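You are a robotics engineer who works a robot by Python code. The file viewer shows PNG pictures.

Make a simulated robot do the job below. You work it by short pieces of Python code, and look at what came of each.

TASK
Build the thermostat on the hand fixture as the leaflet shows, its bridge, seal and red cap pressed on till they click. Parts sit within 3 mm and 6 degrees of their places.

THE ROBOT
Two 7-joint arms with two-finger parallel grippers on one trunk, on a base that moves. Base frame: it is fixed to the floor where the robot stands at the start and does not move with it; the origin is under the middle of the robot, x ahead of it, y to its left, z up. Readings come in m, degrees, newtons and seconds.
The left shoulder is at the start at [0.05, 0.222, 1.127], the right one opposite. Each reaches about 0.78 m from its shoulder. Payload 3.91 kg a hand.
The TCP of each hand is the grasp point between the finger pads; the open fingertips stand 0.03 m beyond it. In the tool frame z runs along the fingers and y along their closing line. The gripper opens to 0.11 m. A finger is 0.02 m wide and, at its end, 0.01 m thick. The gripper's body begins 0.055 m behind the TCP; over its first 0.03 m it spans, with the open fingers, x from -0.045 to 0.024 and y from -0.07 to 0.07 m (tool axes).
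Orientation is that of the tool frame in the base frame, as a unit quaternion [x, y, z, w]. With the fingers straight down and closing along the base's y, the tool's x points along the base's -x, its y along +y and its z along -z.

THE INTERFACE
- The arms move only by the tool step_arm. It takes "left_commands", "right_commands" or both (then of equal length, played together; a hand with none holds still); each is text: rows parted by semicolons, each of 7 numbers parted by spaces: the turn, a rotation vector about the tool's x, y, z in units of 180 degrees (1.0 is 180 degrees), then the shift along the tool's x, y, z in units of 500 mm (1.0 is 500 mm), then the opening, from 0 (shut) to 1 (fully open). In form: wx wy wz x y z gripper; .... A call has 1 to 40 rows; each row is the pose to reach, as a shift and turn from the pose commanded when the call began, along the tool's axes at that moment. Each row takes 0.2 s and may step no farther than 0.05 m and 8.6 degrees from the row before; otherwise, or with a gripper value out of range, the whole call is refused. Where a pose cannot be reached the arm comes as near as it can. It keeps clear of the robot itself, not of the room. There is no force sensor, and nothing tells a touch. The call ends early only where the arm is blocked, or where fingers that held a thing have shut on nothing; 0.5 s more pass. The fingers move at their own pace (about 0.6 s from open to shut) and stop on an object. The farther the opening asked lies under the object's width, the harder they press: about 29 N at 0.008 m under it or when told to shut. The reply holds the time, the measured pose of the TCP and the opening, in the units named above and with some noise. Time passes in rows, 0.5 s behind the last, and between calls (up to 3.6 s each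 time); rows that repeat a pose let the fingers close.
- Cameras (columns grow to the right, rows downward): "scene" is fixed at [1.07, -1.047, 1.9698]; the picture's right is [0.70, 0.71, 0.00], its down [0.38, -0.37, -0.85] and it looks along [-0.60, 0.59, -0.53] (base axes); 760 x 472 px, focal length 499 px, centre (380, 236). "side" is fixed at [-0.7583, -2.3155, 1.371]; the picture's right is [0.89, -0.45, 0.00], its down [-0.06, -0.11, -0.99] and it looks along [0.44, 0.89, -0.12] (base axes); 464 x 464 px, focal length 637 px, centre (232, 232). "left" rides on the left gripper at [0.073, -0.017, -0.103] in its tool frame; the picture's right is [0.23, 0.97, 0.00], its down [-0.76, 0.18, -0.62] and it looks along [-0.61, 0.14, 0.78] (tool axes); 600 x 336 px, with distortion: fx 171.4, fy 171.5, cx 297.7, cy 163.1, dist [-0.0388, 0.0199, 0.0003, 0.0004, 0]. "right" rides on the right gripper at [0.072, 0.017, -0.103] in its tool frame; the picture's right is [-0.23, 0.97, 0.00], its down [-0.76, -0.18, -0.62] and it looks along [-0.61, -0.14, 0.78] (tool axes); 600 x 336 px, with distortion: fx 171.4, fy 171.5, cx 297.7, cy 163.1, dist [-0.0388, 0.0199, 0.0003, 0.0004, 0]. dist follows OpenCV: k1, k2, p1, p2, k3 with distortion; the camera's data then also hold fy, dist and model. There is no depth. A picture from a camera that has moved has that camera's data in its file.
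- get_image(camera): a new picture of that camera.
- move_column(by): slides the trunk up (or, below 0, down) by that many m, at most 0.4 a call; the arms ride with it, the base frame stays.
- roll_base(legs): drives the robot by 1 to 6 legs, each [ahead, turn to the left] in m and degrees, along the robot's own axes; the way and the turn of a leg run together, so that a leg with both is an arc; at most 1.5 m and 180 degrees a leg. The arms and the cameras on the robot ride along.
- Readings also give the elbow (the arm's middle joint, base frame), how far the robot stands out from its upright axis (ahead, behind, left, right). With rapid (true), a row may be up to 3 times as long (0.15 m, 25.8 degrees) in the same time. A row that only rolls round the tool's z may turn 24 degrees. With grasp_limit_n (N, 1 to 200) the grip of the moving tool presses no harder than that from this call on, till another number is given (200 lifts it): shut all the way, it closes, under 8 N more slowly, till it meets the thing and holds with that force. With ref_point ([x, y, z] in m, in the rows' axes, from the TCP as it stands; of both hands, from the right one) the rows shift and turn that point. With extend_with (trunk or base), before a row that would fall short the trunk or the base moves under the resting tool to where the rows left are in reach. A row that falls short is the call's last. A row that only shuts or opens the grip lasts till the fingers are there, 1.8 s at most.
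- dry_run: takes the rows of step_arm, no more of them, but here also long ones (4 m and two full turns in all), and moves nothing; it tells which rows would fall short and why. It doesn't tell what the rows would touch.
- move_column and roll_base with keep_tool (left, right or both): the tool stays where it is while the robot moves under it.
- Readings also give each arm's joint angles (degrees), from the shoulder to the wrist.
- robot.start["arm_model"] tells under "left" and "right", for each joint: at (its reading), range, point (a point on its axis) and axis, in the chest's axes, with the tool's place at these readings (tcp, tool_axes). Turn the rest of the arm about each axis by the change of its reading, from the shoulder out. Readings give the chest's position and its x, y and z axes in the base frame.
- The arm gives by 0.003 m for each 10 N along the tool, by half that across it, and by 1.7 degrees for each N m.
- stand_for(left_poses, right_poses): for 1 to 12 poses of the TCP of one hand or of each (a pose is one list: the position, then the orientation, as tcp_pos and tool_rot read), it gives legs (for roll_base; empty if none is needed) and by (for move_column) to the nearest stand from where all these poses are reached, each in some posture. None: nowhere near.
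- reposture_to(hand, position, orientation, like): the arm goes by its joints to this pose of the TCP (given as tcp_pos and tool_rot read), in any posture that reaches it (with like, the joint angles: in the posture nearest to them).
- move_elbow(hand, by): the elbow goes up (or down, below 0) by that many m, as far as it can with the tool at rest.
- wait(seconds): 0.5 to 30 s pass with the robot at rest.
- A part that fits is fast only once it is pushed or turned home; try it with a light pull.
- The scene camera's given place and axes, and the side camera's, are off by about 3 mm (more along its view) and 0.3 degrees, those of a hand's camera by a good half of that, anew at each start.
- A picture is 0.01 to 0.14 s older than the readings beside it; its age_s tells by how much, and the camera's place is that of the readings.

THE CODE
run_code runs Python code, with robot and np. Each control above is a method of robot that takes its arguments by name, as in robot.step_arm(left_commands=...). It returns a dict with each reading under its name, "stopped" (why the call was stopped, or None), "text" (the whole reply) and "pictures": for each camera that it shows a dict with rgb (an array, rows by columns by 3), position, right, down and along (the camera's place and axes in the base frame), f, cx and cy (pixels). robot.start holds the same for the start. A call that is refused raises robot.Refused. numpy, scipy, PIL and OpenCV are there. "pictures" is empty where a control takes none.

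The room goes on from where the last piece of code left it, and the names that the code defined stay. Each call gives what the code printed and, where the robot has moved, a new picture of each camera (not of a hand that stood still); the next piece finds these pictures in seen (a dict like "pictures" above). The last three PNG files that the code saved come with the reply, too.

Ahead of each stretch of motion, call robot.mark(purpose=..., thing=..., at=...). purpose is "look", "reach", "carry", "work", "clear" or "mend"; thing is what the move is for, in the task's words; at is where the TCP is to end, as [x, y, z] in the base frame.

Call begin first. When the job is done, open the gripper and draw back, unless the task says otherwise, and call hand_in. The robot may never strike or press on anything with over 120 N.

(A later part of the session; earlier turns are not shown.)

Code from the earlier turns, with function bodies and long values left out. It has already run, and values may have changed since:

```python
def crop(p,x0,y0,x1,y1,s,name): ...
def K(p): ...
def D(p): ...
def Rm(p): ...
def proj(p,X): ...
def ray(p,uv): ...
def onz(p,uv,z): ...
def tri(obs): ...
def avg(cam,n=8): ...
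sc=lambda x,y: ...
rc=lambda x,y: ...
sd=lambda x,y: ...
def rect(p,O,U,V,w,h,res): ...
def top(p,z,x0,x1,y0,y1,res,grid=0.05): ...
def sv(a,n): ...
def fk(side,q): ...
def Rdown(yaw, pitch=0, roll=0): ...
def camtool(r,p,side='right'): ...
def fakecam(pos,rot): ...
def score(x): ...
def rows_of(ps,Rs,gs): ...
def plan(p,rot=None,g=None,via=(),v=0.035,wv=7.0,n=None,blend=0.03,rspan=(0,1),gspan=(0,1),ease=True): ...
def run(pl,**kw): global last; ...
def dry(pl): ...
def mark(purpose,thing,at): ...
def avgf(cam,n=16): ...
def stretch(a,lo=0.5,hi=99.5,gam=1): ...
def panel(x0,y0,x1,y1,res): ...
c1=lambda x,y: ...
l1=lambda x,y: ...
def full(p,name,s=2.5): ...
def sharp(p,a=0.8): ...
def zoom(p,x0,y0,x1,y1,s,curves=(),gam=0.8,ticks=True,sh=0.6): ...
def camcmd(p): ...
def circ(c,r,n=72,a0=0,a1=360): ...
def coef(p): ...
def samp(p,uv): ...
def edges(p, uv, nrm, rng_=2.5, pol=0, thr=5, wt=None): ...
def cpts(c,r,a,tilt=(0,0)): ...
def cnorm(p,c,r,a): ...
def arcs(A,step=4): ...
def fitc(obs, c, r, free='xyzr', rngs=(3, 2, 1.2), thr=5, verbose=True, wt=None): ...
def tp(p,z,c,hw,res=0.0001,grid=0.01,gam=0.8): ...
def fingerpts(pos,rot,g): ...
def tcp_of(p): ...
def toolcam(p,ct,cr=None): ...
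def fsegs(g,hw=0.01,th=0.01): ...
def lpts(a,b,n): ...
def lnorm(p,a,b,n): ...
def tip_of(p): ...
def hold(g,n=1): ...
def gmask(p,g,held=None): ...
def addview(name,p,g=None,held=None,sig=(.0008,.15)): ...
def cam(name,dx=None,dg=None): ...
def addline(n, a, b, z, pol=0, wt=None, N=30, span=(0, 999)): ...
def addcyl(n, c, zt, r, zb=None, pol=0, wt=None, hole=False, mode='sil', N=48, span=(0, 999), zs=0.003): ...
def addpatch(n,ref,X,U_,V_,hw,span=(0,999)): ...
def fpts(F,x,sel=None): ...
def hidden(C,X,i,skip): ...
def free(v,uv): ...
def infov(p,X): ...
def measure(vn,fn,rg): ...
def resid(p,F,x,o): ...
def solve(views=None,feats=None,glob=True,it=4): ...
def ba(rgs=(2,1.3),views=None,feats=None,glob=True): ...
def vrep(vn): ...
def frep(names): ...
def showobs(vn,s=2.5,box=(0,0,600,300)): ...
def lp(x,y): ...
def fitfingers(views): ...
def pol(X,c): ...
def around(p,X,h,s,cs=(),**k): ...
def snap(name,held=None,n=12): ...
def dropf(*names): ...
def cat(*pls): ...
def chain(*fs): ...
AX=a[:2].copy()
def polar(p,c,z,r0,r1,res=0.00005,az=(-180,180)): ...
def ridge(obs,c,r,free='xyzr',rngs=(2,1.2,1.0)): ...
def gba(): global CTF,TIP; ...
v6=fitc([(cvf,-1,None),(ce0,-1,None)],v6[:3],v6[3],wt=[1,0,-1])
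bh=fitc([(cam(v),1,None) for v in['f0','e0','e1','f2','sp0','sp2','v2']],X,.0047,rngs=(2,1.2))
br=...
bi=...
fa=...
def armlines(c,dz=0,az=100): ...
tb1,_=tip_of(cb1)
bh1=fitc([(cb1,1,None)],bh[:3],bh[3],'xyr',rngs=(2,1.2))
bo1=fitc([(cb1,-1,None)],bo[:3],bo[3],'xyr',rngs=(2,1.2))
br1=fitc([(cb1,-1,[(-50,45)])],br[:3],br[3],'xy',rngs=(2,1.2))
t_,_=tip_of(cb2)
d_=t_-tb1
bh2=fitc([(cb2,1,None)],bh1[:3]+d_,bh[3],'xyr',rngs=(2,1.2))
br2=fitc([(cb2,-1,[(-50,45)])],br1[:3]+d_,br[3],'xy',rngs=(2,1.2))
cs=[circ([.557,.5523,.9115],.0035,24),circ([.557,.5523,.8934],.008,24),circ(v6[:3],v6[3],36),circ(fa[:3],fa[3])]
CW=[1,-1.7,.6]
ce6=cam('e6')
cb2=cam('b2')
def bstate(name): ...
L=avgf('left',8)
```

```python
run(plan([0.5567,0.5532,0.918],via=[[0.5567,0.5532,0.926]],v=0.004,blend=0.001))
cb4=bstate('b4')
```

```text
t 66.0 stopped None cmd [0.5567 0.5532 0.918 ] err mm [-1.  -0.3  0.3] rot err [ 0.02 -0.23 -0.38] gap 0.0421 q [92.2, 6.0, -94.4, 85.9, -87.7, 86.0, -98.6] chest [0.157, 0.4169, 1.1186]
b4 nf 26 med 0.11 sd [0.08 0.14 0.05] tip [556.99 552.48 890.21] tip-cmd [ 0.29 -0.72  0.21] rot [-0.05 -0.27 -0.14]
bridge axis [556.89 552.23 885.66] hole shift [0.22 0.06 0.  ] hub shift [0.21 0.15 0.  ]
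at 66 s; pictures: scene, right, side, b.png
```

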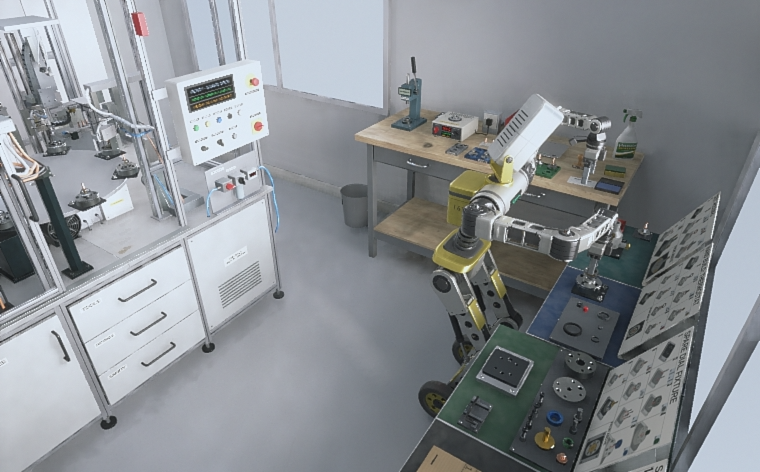

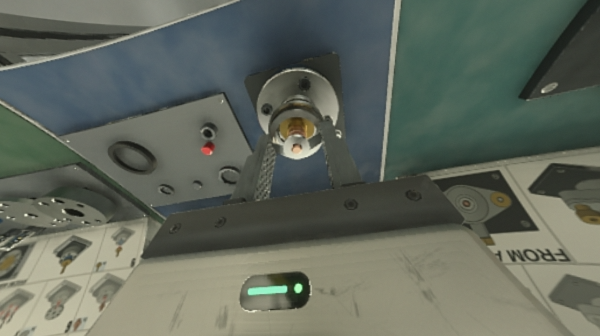

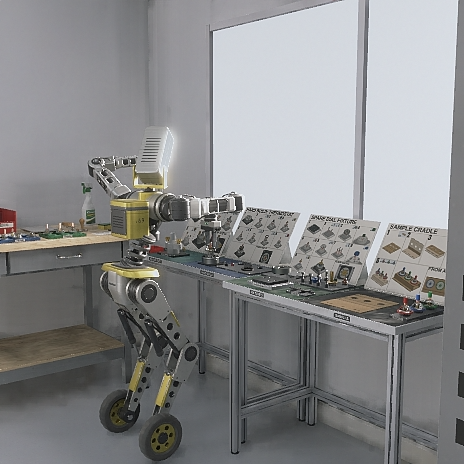

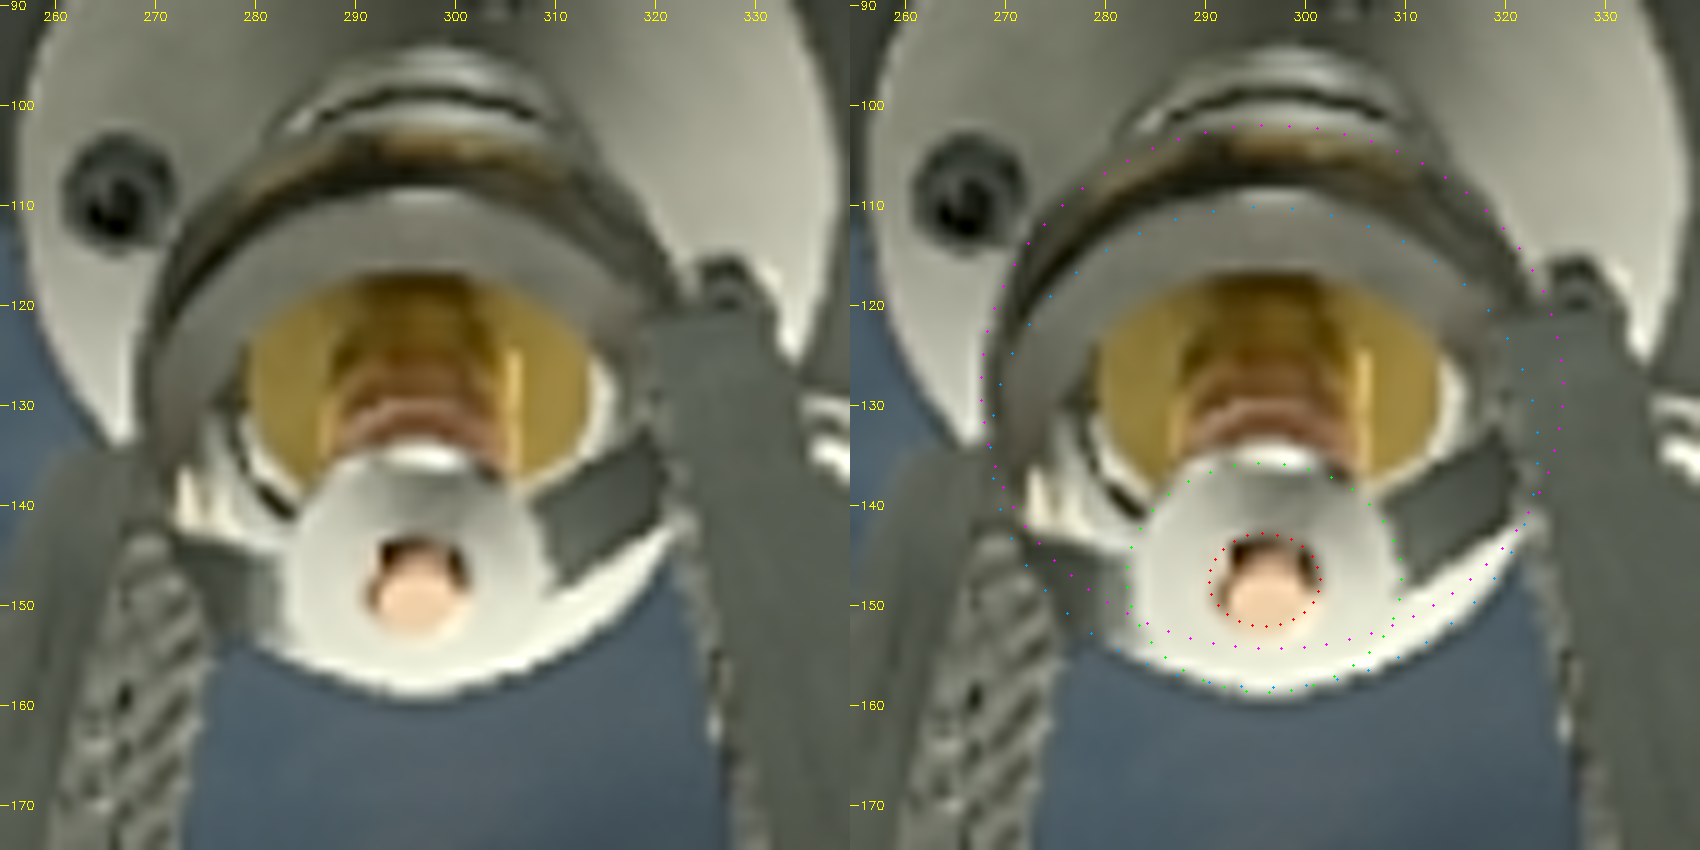

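```python
run(plan([0.5572,0.5536,0.9070],via=[[0.5572,0.5536,0.915]],v=0.004,blend=0.001))
cb5=bstate('b5')
```

```text
t 67.2 stopped None cmd [0.5572 0.5536 0.907 ] err mm [-1.1  0.6  0.8] rot err [ 0.02 -0.23 -0.26] gap 0.0421 q [91.2, 5.9, -95.2, 85.6, -88.6, 85.1, -98.7] chest [0.1569, 0.4168, 1.1187]
b5 nf 25 med 0.20 sd [0.08 0.13 0.05] tip [557.7  552.85 880.23] tip-cmd [ 0.5  -0.75  1.23] rot [-0.03 -0.3  -0.12]
bridge axis [557.6  552.6  875.68] hole shift [-0.06 -0.18  0.  ] hub shift [1.92 0.34 0.  ]
at 67 s; pictures: scene, right, side, b.png
```

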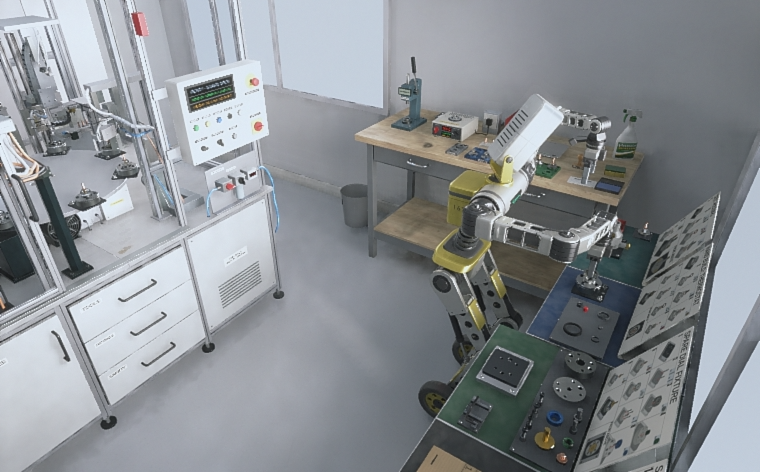

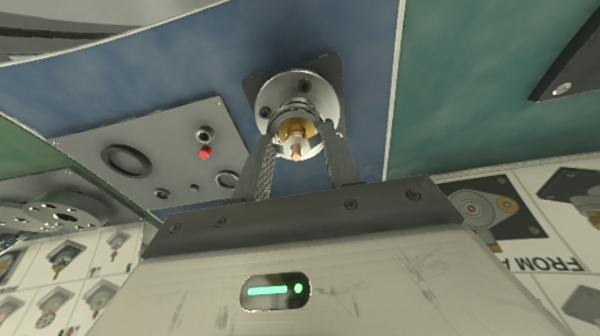

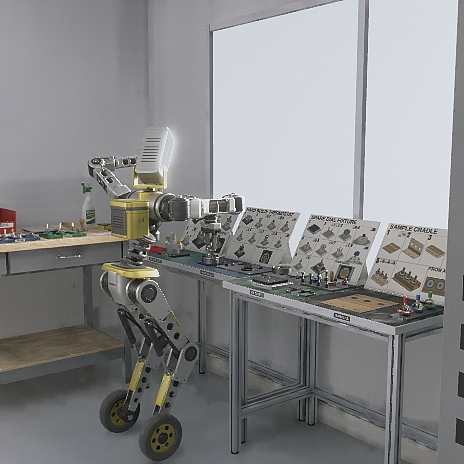

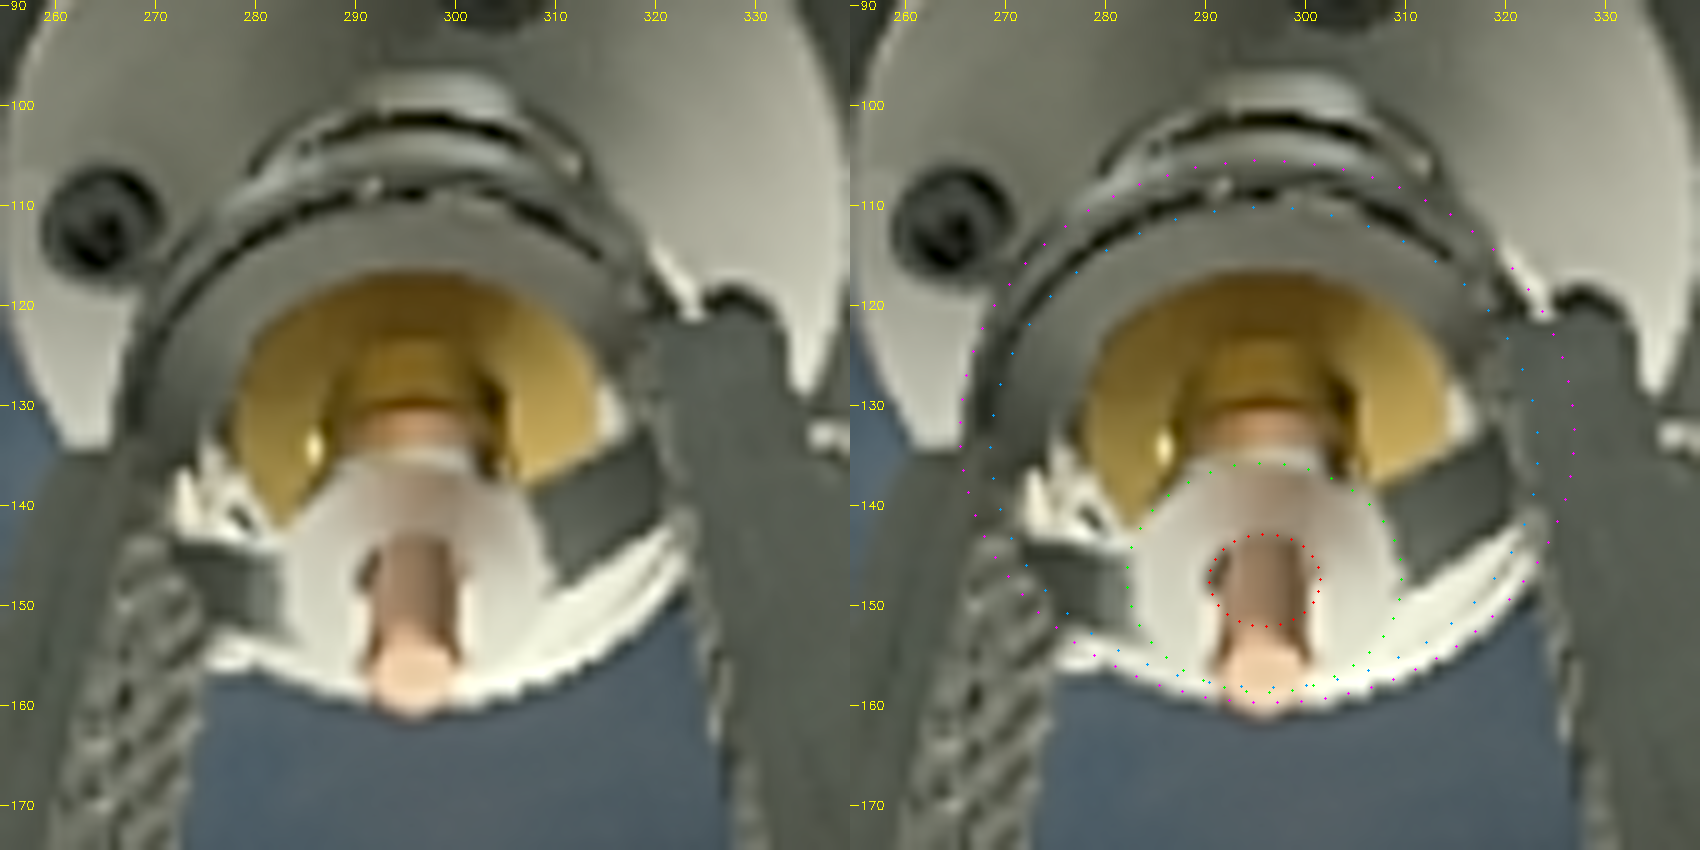

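```python
mark('work','bridge',[0.5572,0.5536,0.900])
run(plan([0.5572,0.5536,0.8995],v=0.0025))
cb6=bstate('b6')
```

```text
t 68.3 stopped None cmd [0.5572 0.5536 0.8995] err mm [-0.5  0.5  7.9] rot err [ 0.03 -0.34 -0.38] gap 0.0421 q [91.0, 5.8, -95.2, 85.4, -88.8, 85.0, -98.8] chest [0.1565, 0.416, 1.1186]
b6 nf 24 med 0.11 sd [0.08 0.13 0.05] tip [557.6  553.01 879.07] tip-cmd [ 0.4  -0.59  7.57] rot [ 0.02 -0.43 -0.15]
bridge axis [557.5  552.76 874.52] hole shift [0.01 0.06 0.  ] hub shift [0.21 0.15 0.  ]
at 68 s; pictures: scene, side, b.png
```

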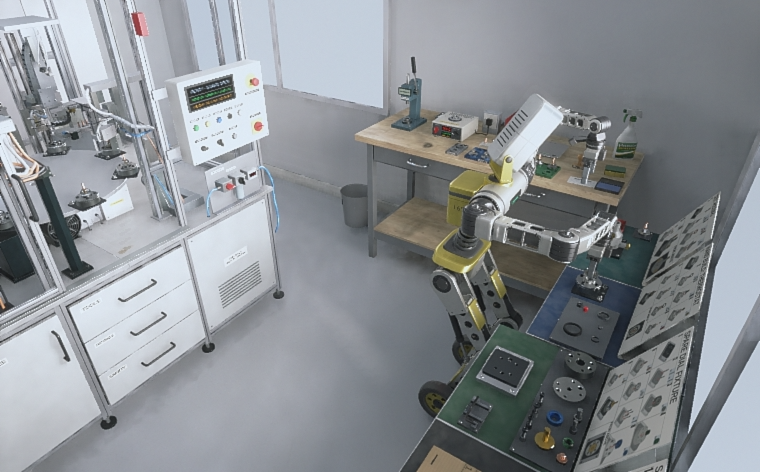

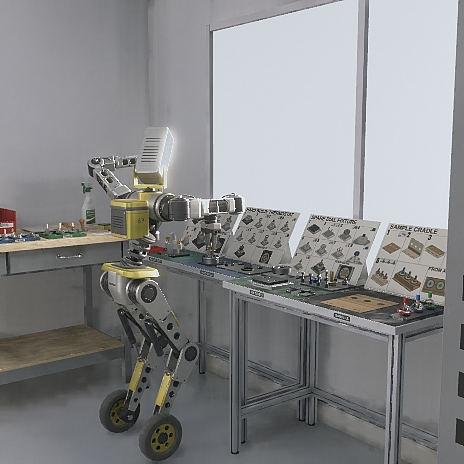

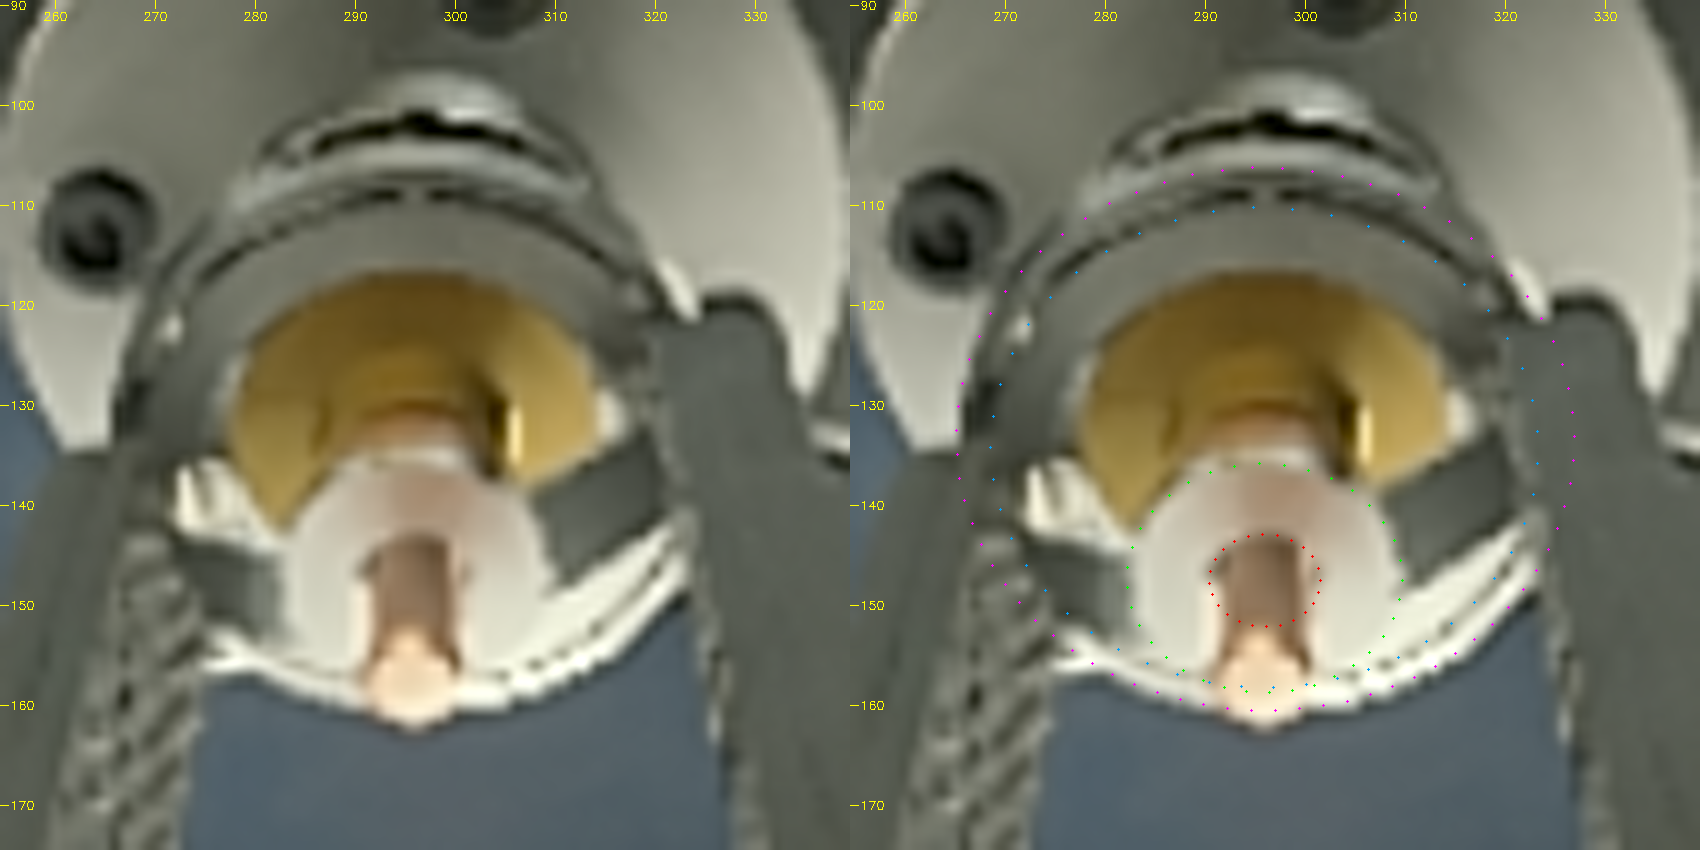

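```python
run(plan([0.5572,0.5536,0.9098],v=0.004))
cb7=bstate('b7')
sv(np.hstack([zoom(cam(v),255,90,340,175,10) for v in('b6','b7')]),'a.png')
for v in('b5','b6','b7'): fitc([(cam(v),-1,[(15,60),(-45,-20)])],fa[:3],fa[3],'z')
```

```text
t 69.4 stopped None cmd [0.5572 0.5536 0.9098] err mm [-1.5  1.1  0.1] rot err [ 0.02 -0.23 -0.26] gap 0.0421 q [91.3, 5.9, -95.0, 85.6, -88.5, 85.3, -98.7] chest [0.1564, 0.4165, 1.1172]
b7 nf 25 med 0.19 sd [0.08 0.13 0.05] tip [557.48 553.04 881.3 ] tip-cmd [ 0.28 -0.56 -0.5 ] rot [-0.08 -0.24 -0.11]
bridge axis [557.38 552.79 876.75] hole shift [-0.01  0.08  0.  ] hub shift [1.52 0.28 0.  ]
[557.61 552.7  877.64  27.08] [(17, 0.08)]
[557.61 552.7  877.49  27.08] [(19, 0.11)]
[557.61 552.7  877.69  27.08] [(17, 0.19)]
at 69 s; pictures: scene, side, b.png, a.png
```

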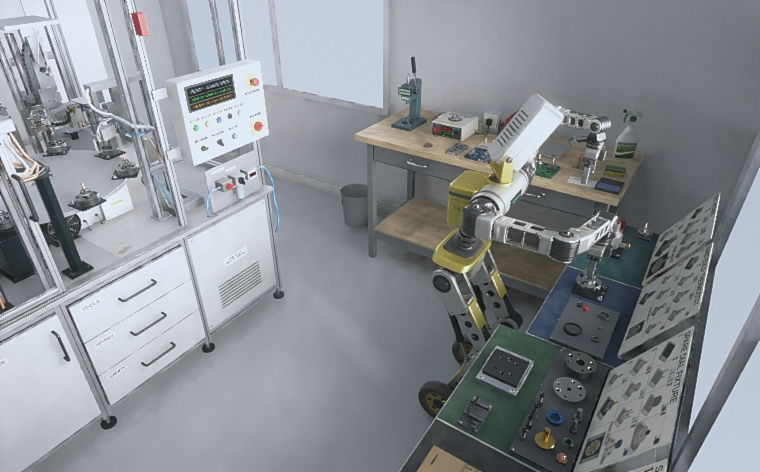

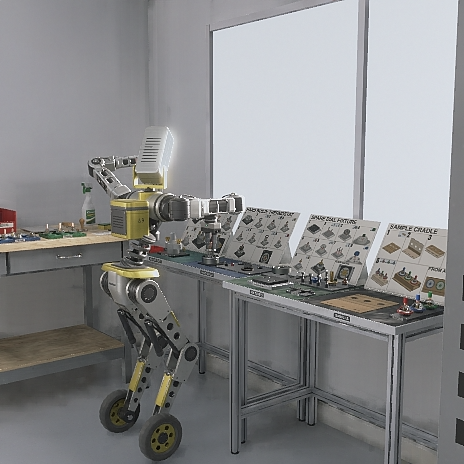

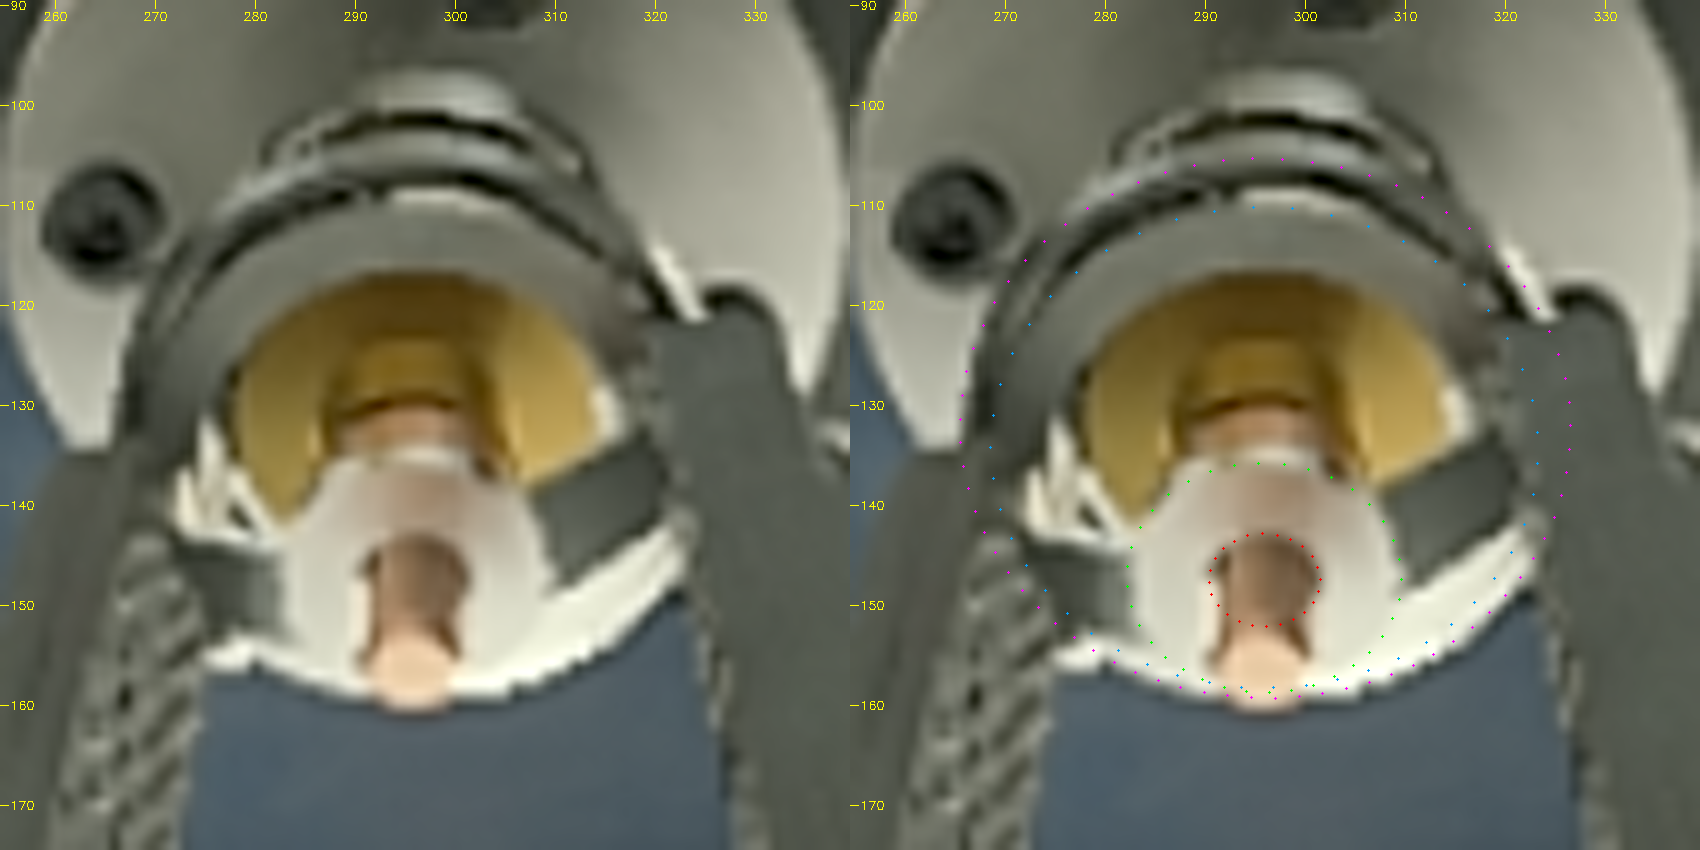

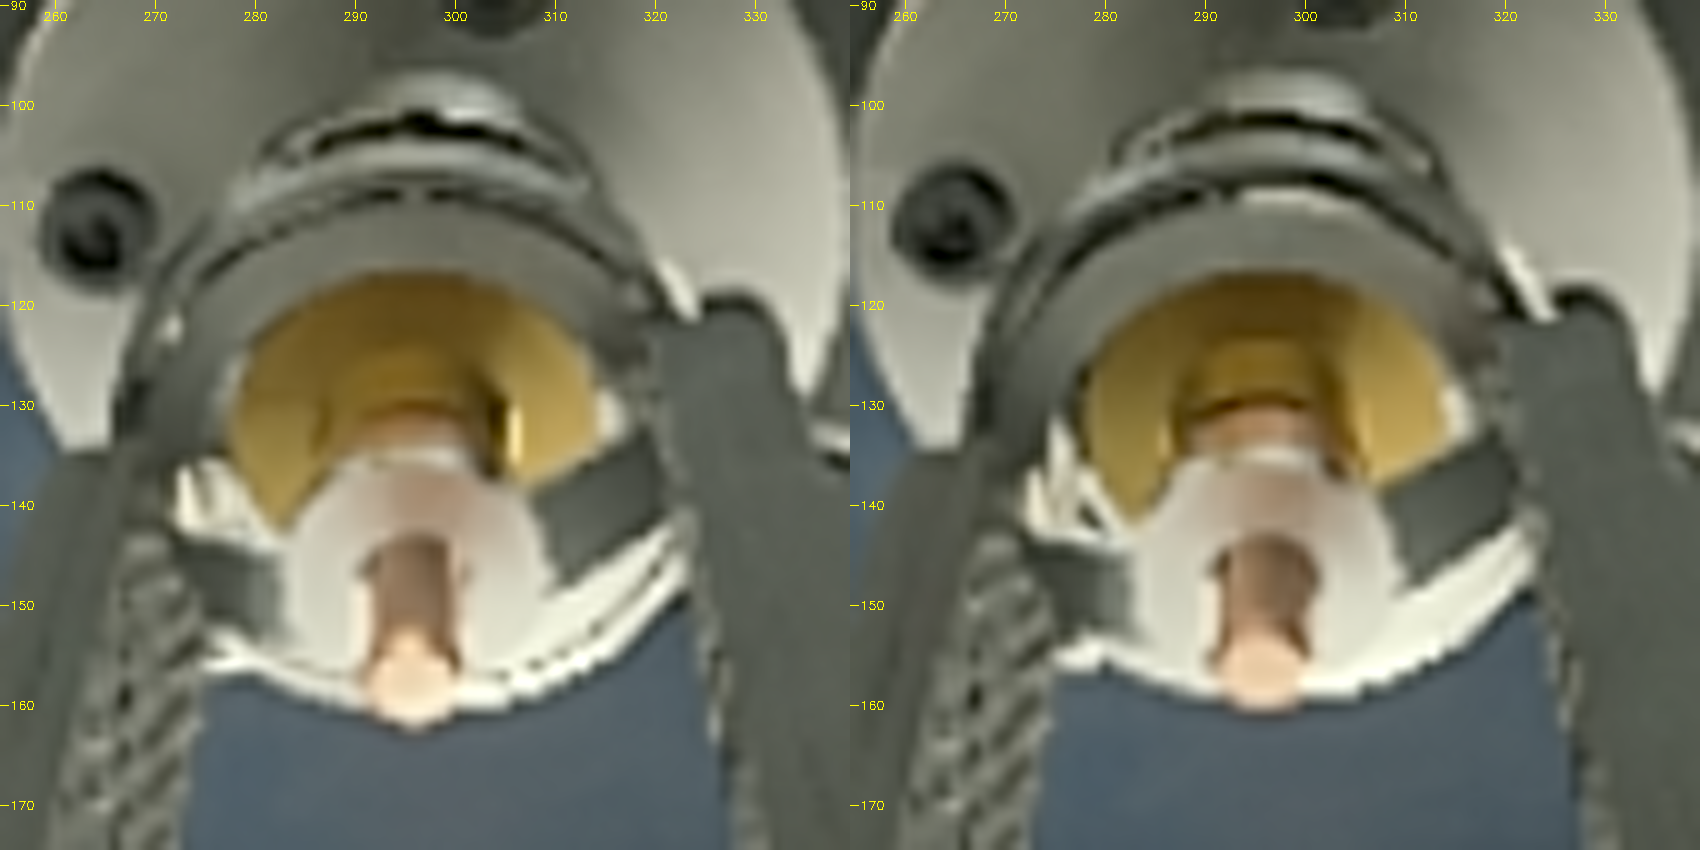

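```python
mark('mend','bridge',[0.5572,0.5536,0.896])
run(chain(lambda:plan([0.5572,0.5536,0.9205],v=0.005),lambda:plan([0.5572,0.5536,0.9100],v=0.005)))
cb8=bstate('b8')
run(plan([0.5572,0.5536,0.8950],v=0.003))
cb9=bstate('b9')
```

```text
t 71.0 stopped None cmd [0.5572 0.5536 0.91  ] err mm [-1.3  1.1  0.3] rot err [ 0.02 -0.23 -0.26] gap 0.0421 q [91.3, 5.8, -95.0, 85.5, -88.5, 85.4, -98.8] chest [0.1565, 0.4165, 1.1173]
b8 nf 25 med 0.11 sd [0.08 0.13 0.05] tip [557.69 553.04 881.7 ] tip-cmd [ 0.49 -0.56 -0.3 ] rot [-0.08 -0.24 -0.12]
bridge axis [557.59 552.79 877.15] hole shift [-0.06  0.1   0.  ] hub shift [1.28 0.28 0.  ]
t 72.6 stopped None cmd [0.5572 0.5536 0.895 ] err mm [-0.5  1.4 13. ] rot err [-0.07 -0.47 -0.38] gap 0.0421 q [90.9, 5.7, -95.2, 85.2, -89.0, 85.1, -98.8] chest [0.1565, 0.4154, 1.1175]
b9 nf 24 med 0.14 sd [0.08 0.14 0.05] tip [557.63 553.25 879.02] tip-cmd [ 0.43 -0.35 12.02] rot [ 0.03 -0.49 -0.18]
bridge axis [557.53 553.   874.47] hole shift [-0.07 -0.03  0.  ] hub shift [0.2 0.1 0. ]
at 73 s; pictures: scene, side, b.png
```

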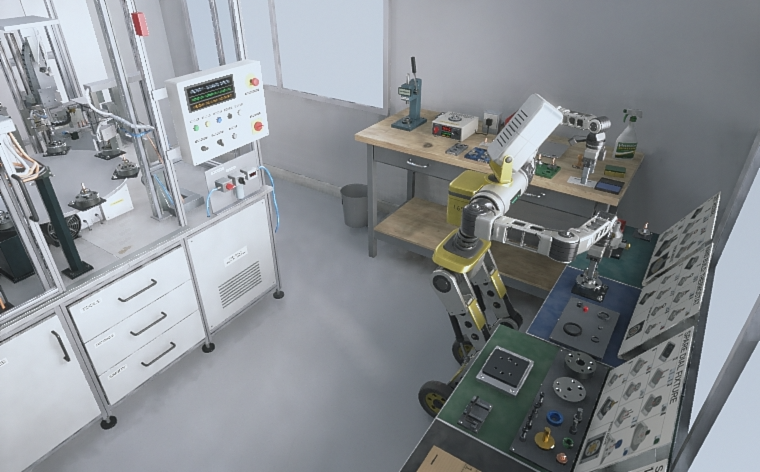

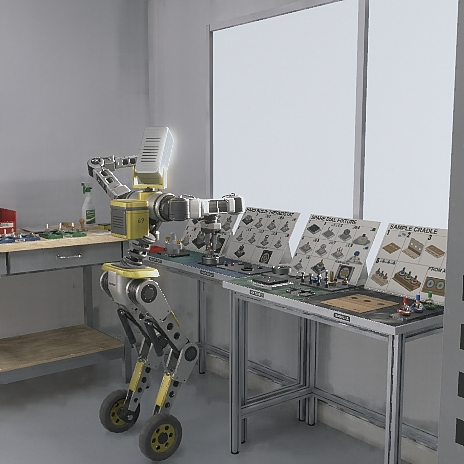

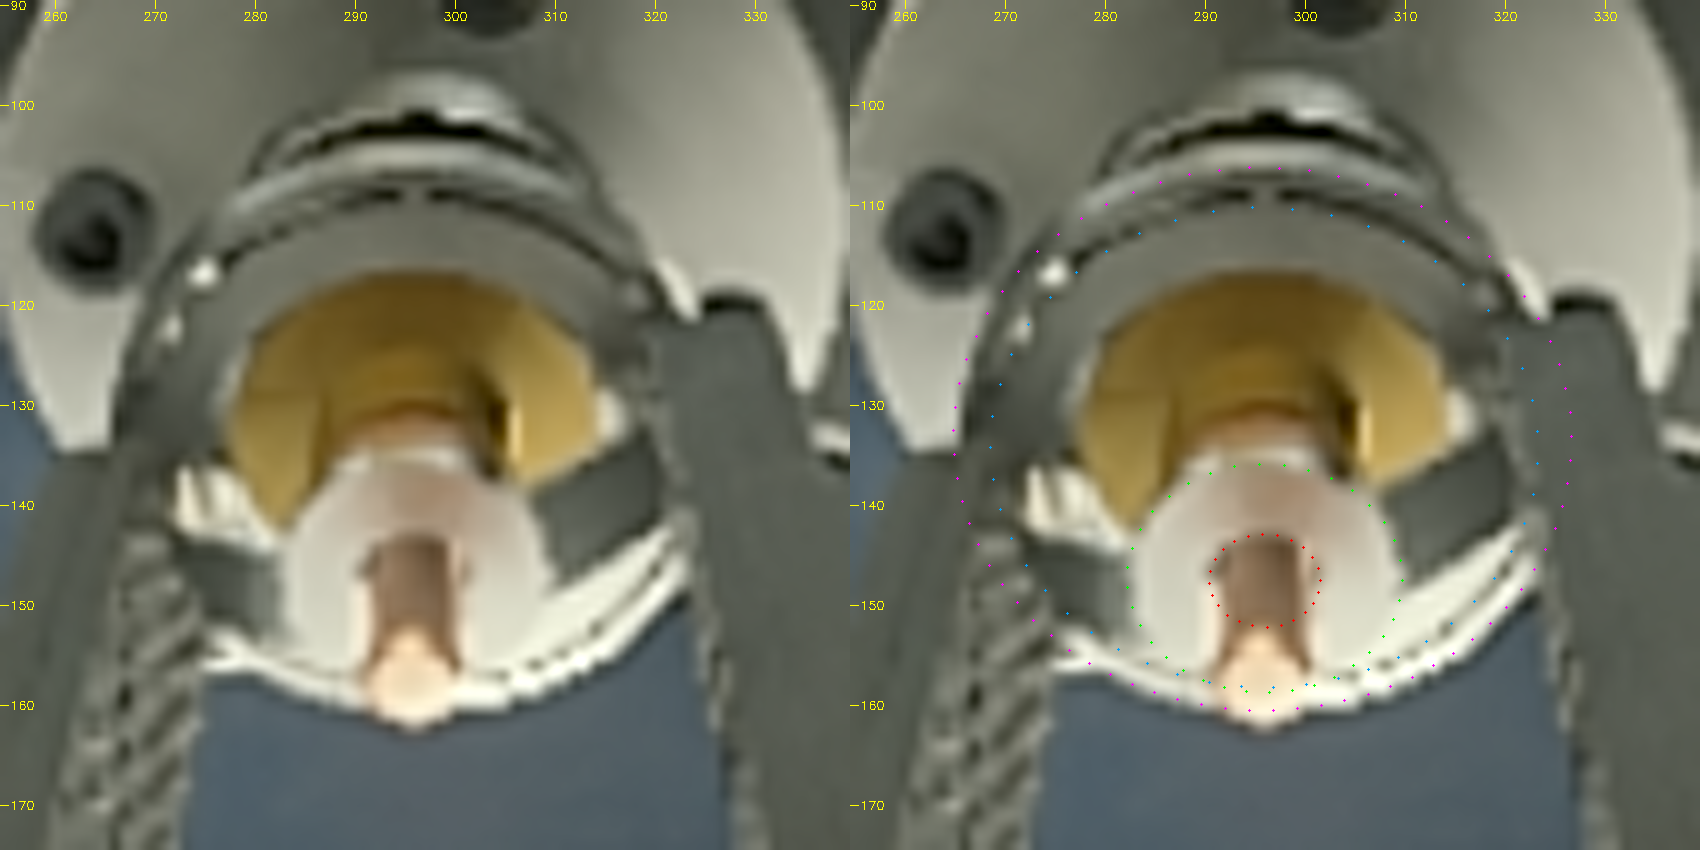

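```python
mark('work','bridge',[0.5572,0.5536,0.9094])
run(chain(lambda:plan([0.5572,0.5536,0.9065],v=0.005),lambda:plan([0.5572,0.5536,0.9094],n=2,ease=False)))
cb10=bstate('b10')
sv(np.hstack([zoom(cam(v),255,90,340,175,10) for v in('b9','b10')]),'a.png')
for v in('b8','b9','b10'): fitc([(cam(v),-1,[(15,60),(-45,-20)])],fa[:3],fa[3],'z')
```

```text
t 74.0 stopped None cmd [0.5572 0.5536 0.9094] err mm [-0.2  1.   0.6] rot err [-0.09 -0.24 -0.26] gap 0.0421 q [91.3, 5.8, -94.9, 85.5, -88.6, 85.4, -98.8] chest [0.1566, 0.4173, 1.1188]
b10 nf 25 med 0.20 sd [0.08 0.13 0.05] tip [557.65 553.33 881.37] tip-cmd [ 0.45 -0.27 -0.03] rot [-0.06 -0.25 -0.11]
bridge axis [557.55 553.08 876.82] hole shift [-0.06  0.28  0.  ] hub shift [1.46 0.25 0.  ]
[557.61 552.7  877.73  27.08] [(17, 0.19)]
[557.61 552.7  877.66  27.08] [(19, 0.22)]
[557.61 552.7  878.01  27.08] [(17, 0.19)]
at 74 s; pictures: scene, side, b.png, a.png
```

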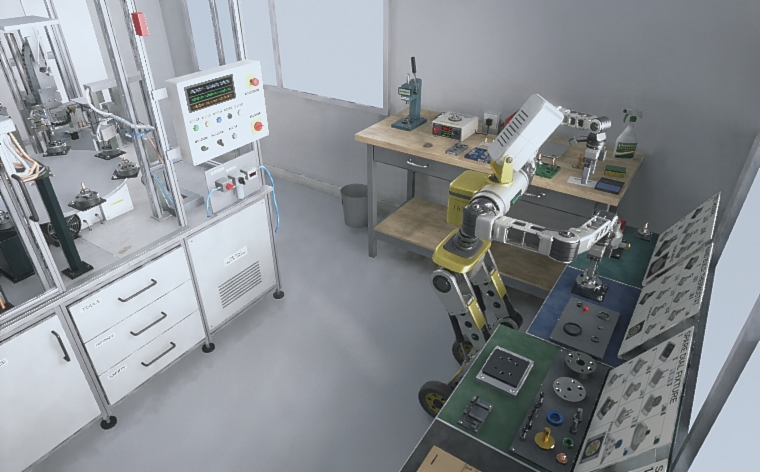

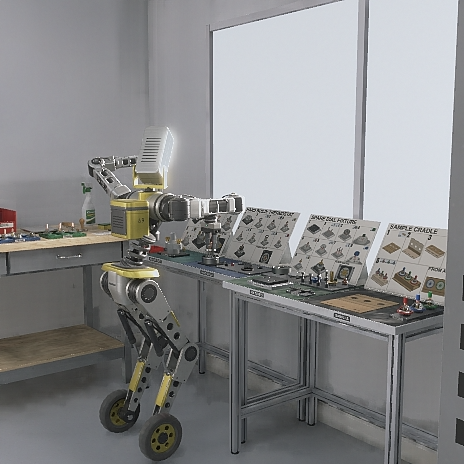

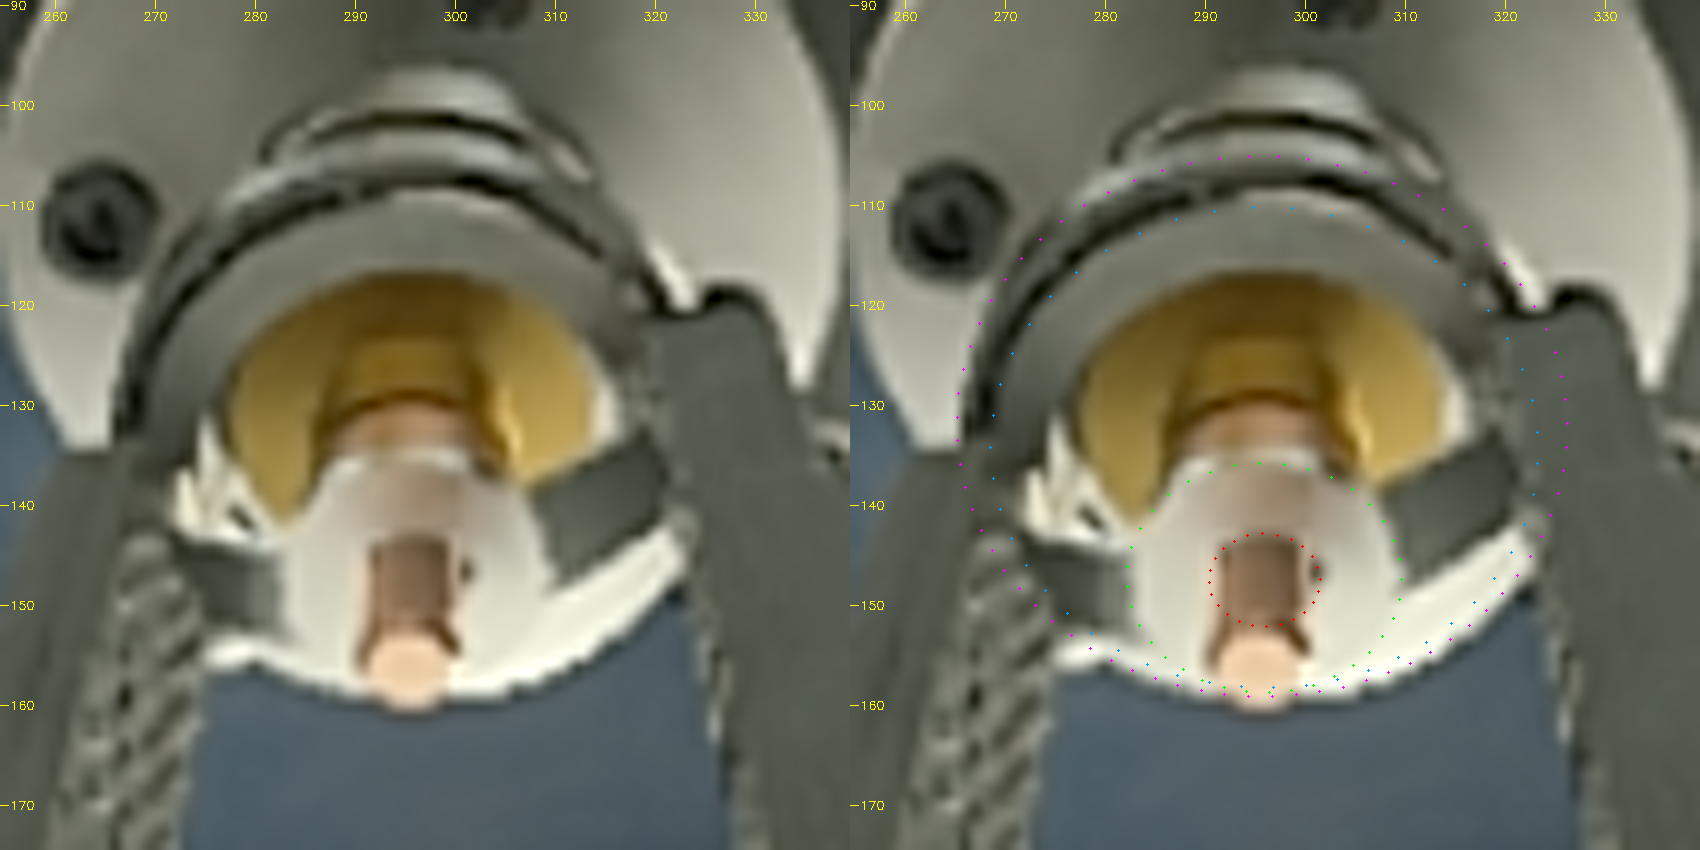

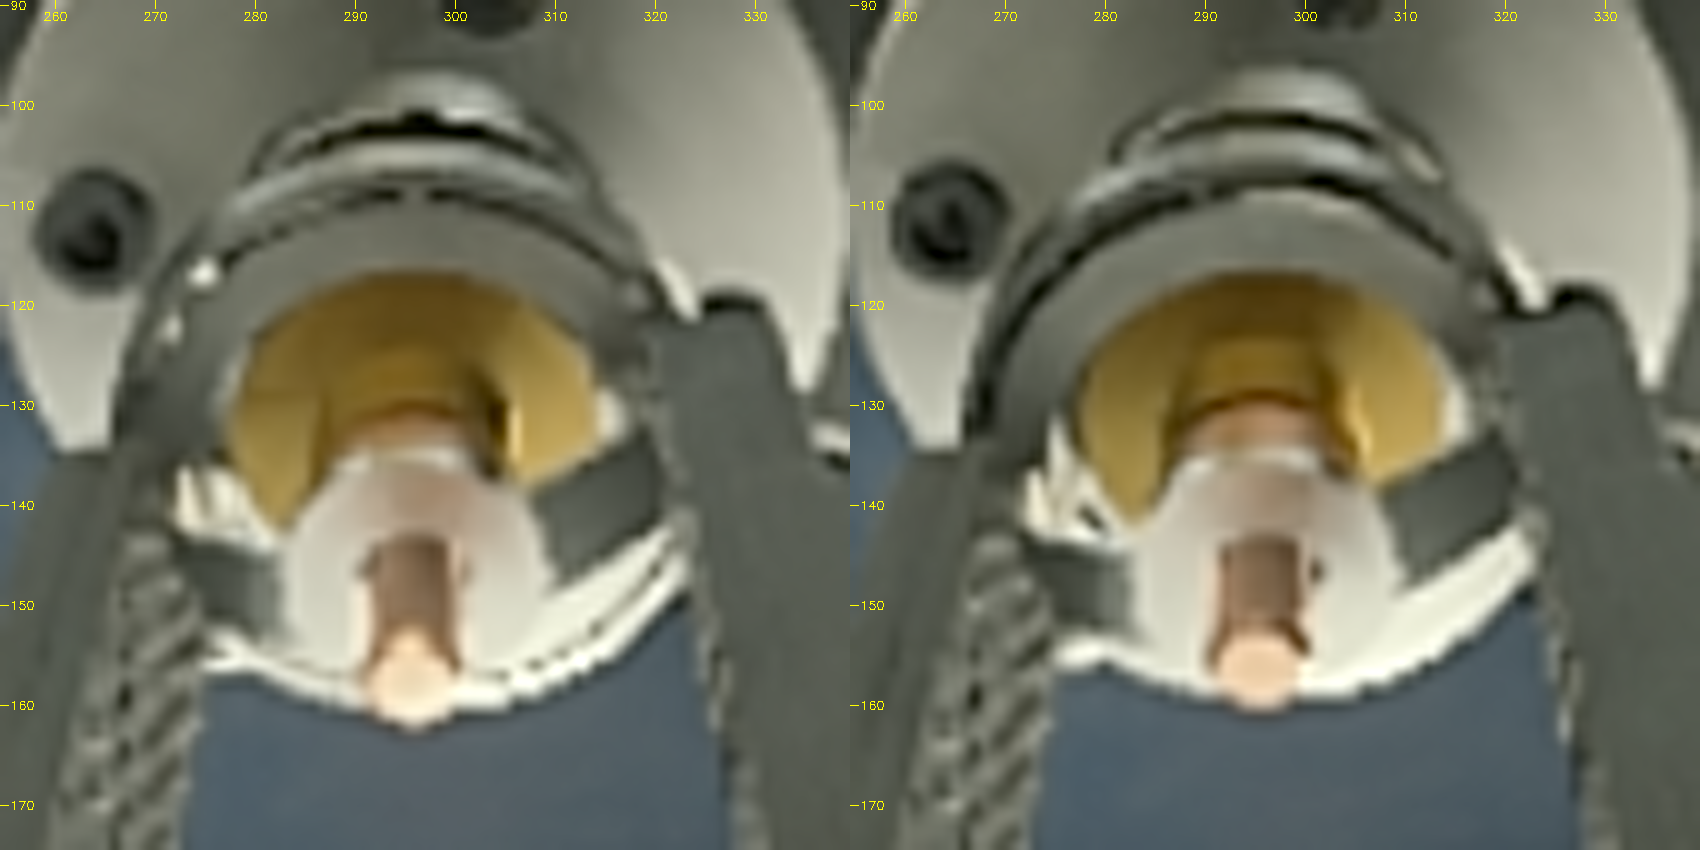

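```python
mark('mend','bridge',[0.5572,0.5534,0.9103])
run(chain(lambda:plan([0.5572,0.5534,0.9074],n=2),lambda:hold(0.049),lambda:plan([0.5572,0.5534,0.9103],n=2),lambda:hold(0.0)))
cb11=snap('b11',(.028,.014,.036)); t_,_=tip_of(cb11)
def bz(c,xy):
    o=fitc([(c,-1,[(70,110),(-120,-70)])],[*xy,.8955],.0109,'y',rngs=(1.5,1.2),verbose=False)
    i_=fitc([(c,1,[(130,235)])],[xy[0]-.00015,o[1],.877],bi[3],'z',wt=[-1,0,1],rngs=(2,1.5,1.2),verbose=False)
    f_=fitc([(c,-1,[(15,60),(-45,-20)])],fa[:3],fa[3],'z',verbose=False)
    print('ring top z %.2f  rim z %.2f  y %.2f'%(i_[2]*1000,f_[2]*1000,o[1]*1000)); return i_[2],f_[2]
for v in('b6','b7','b9','b10','b11'): bz(cam(v),(.55755,.5529))
sv(np.hstack([zoom(cam(v),255,90,340,175,10) for v in('b9','b11')]),'a.png')
```

```text
t 76.0 stopped None cmd [0.5572 0.5534 0.9103] err mm [ 0.   1.4 -0.1] rot err [-0.09 -0.24  0.08] gap 0.0421 q [91.3, 6.0, -94.9, 85.5, -88.5, 85.5, -99.2] chest [0.1566, 0.4173, 1.1188]
b11 nf 25 med 0.19 sd [0.08 0.13 0.05] tip [558.32 552.63 882.46] tip-cmd [ 1.12 -0.77  0.16] rot [-0.04 -0.28  0.27]
ring top z 877.94  rim z 877.49  y 553.00
ring top z 879.77  rim z 877.69  y 552.81
ring top z 877.87  rim z 877.66  y 553.22
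ring top z 880.26  rim z 878.01  y 553.04
ring top z 880.16  rim z 877.72  y 552.01
at 76 s; pictures: scene, side, a.png
```

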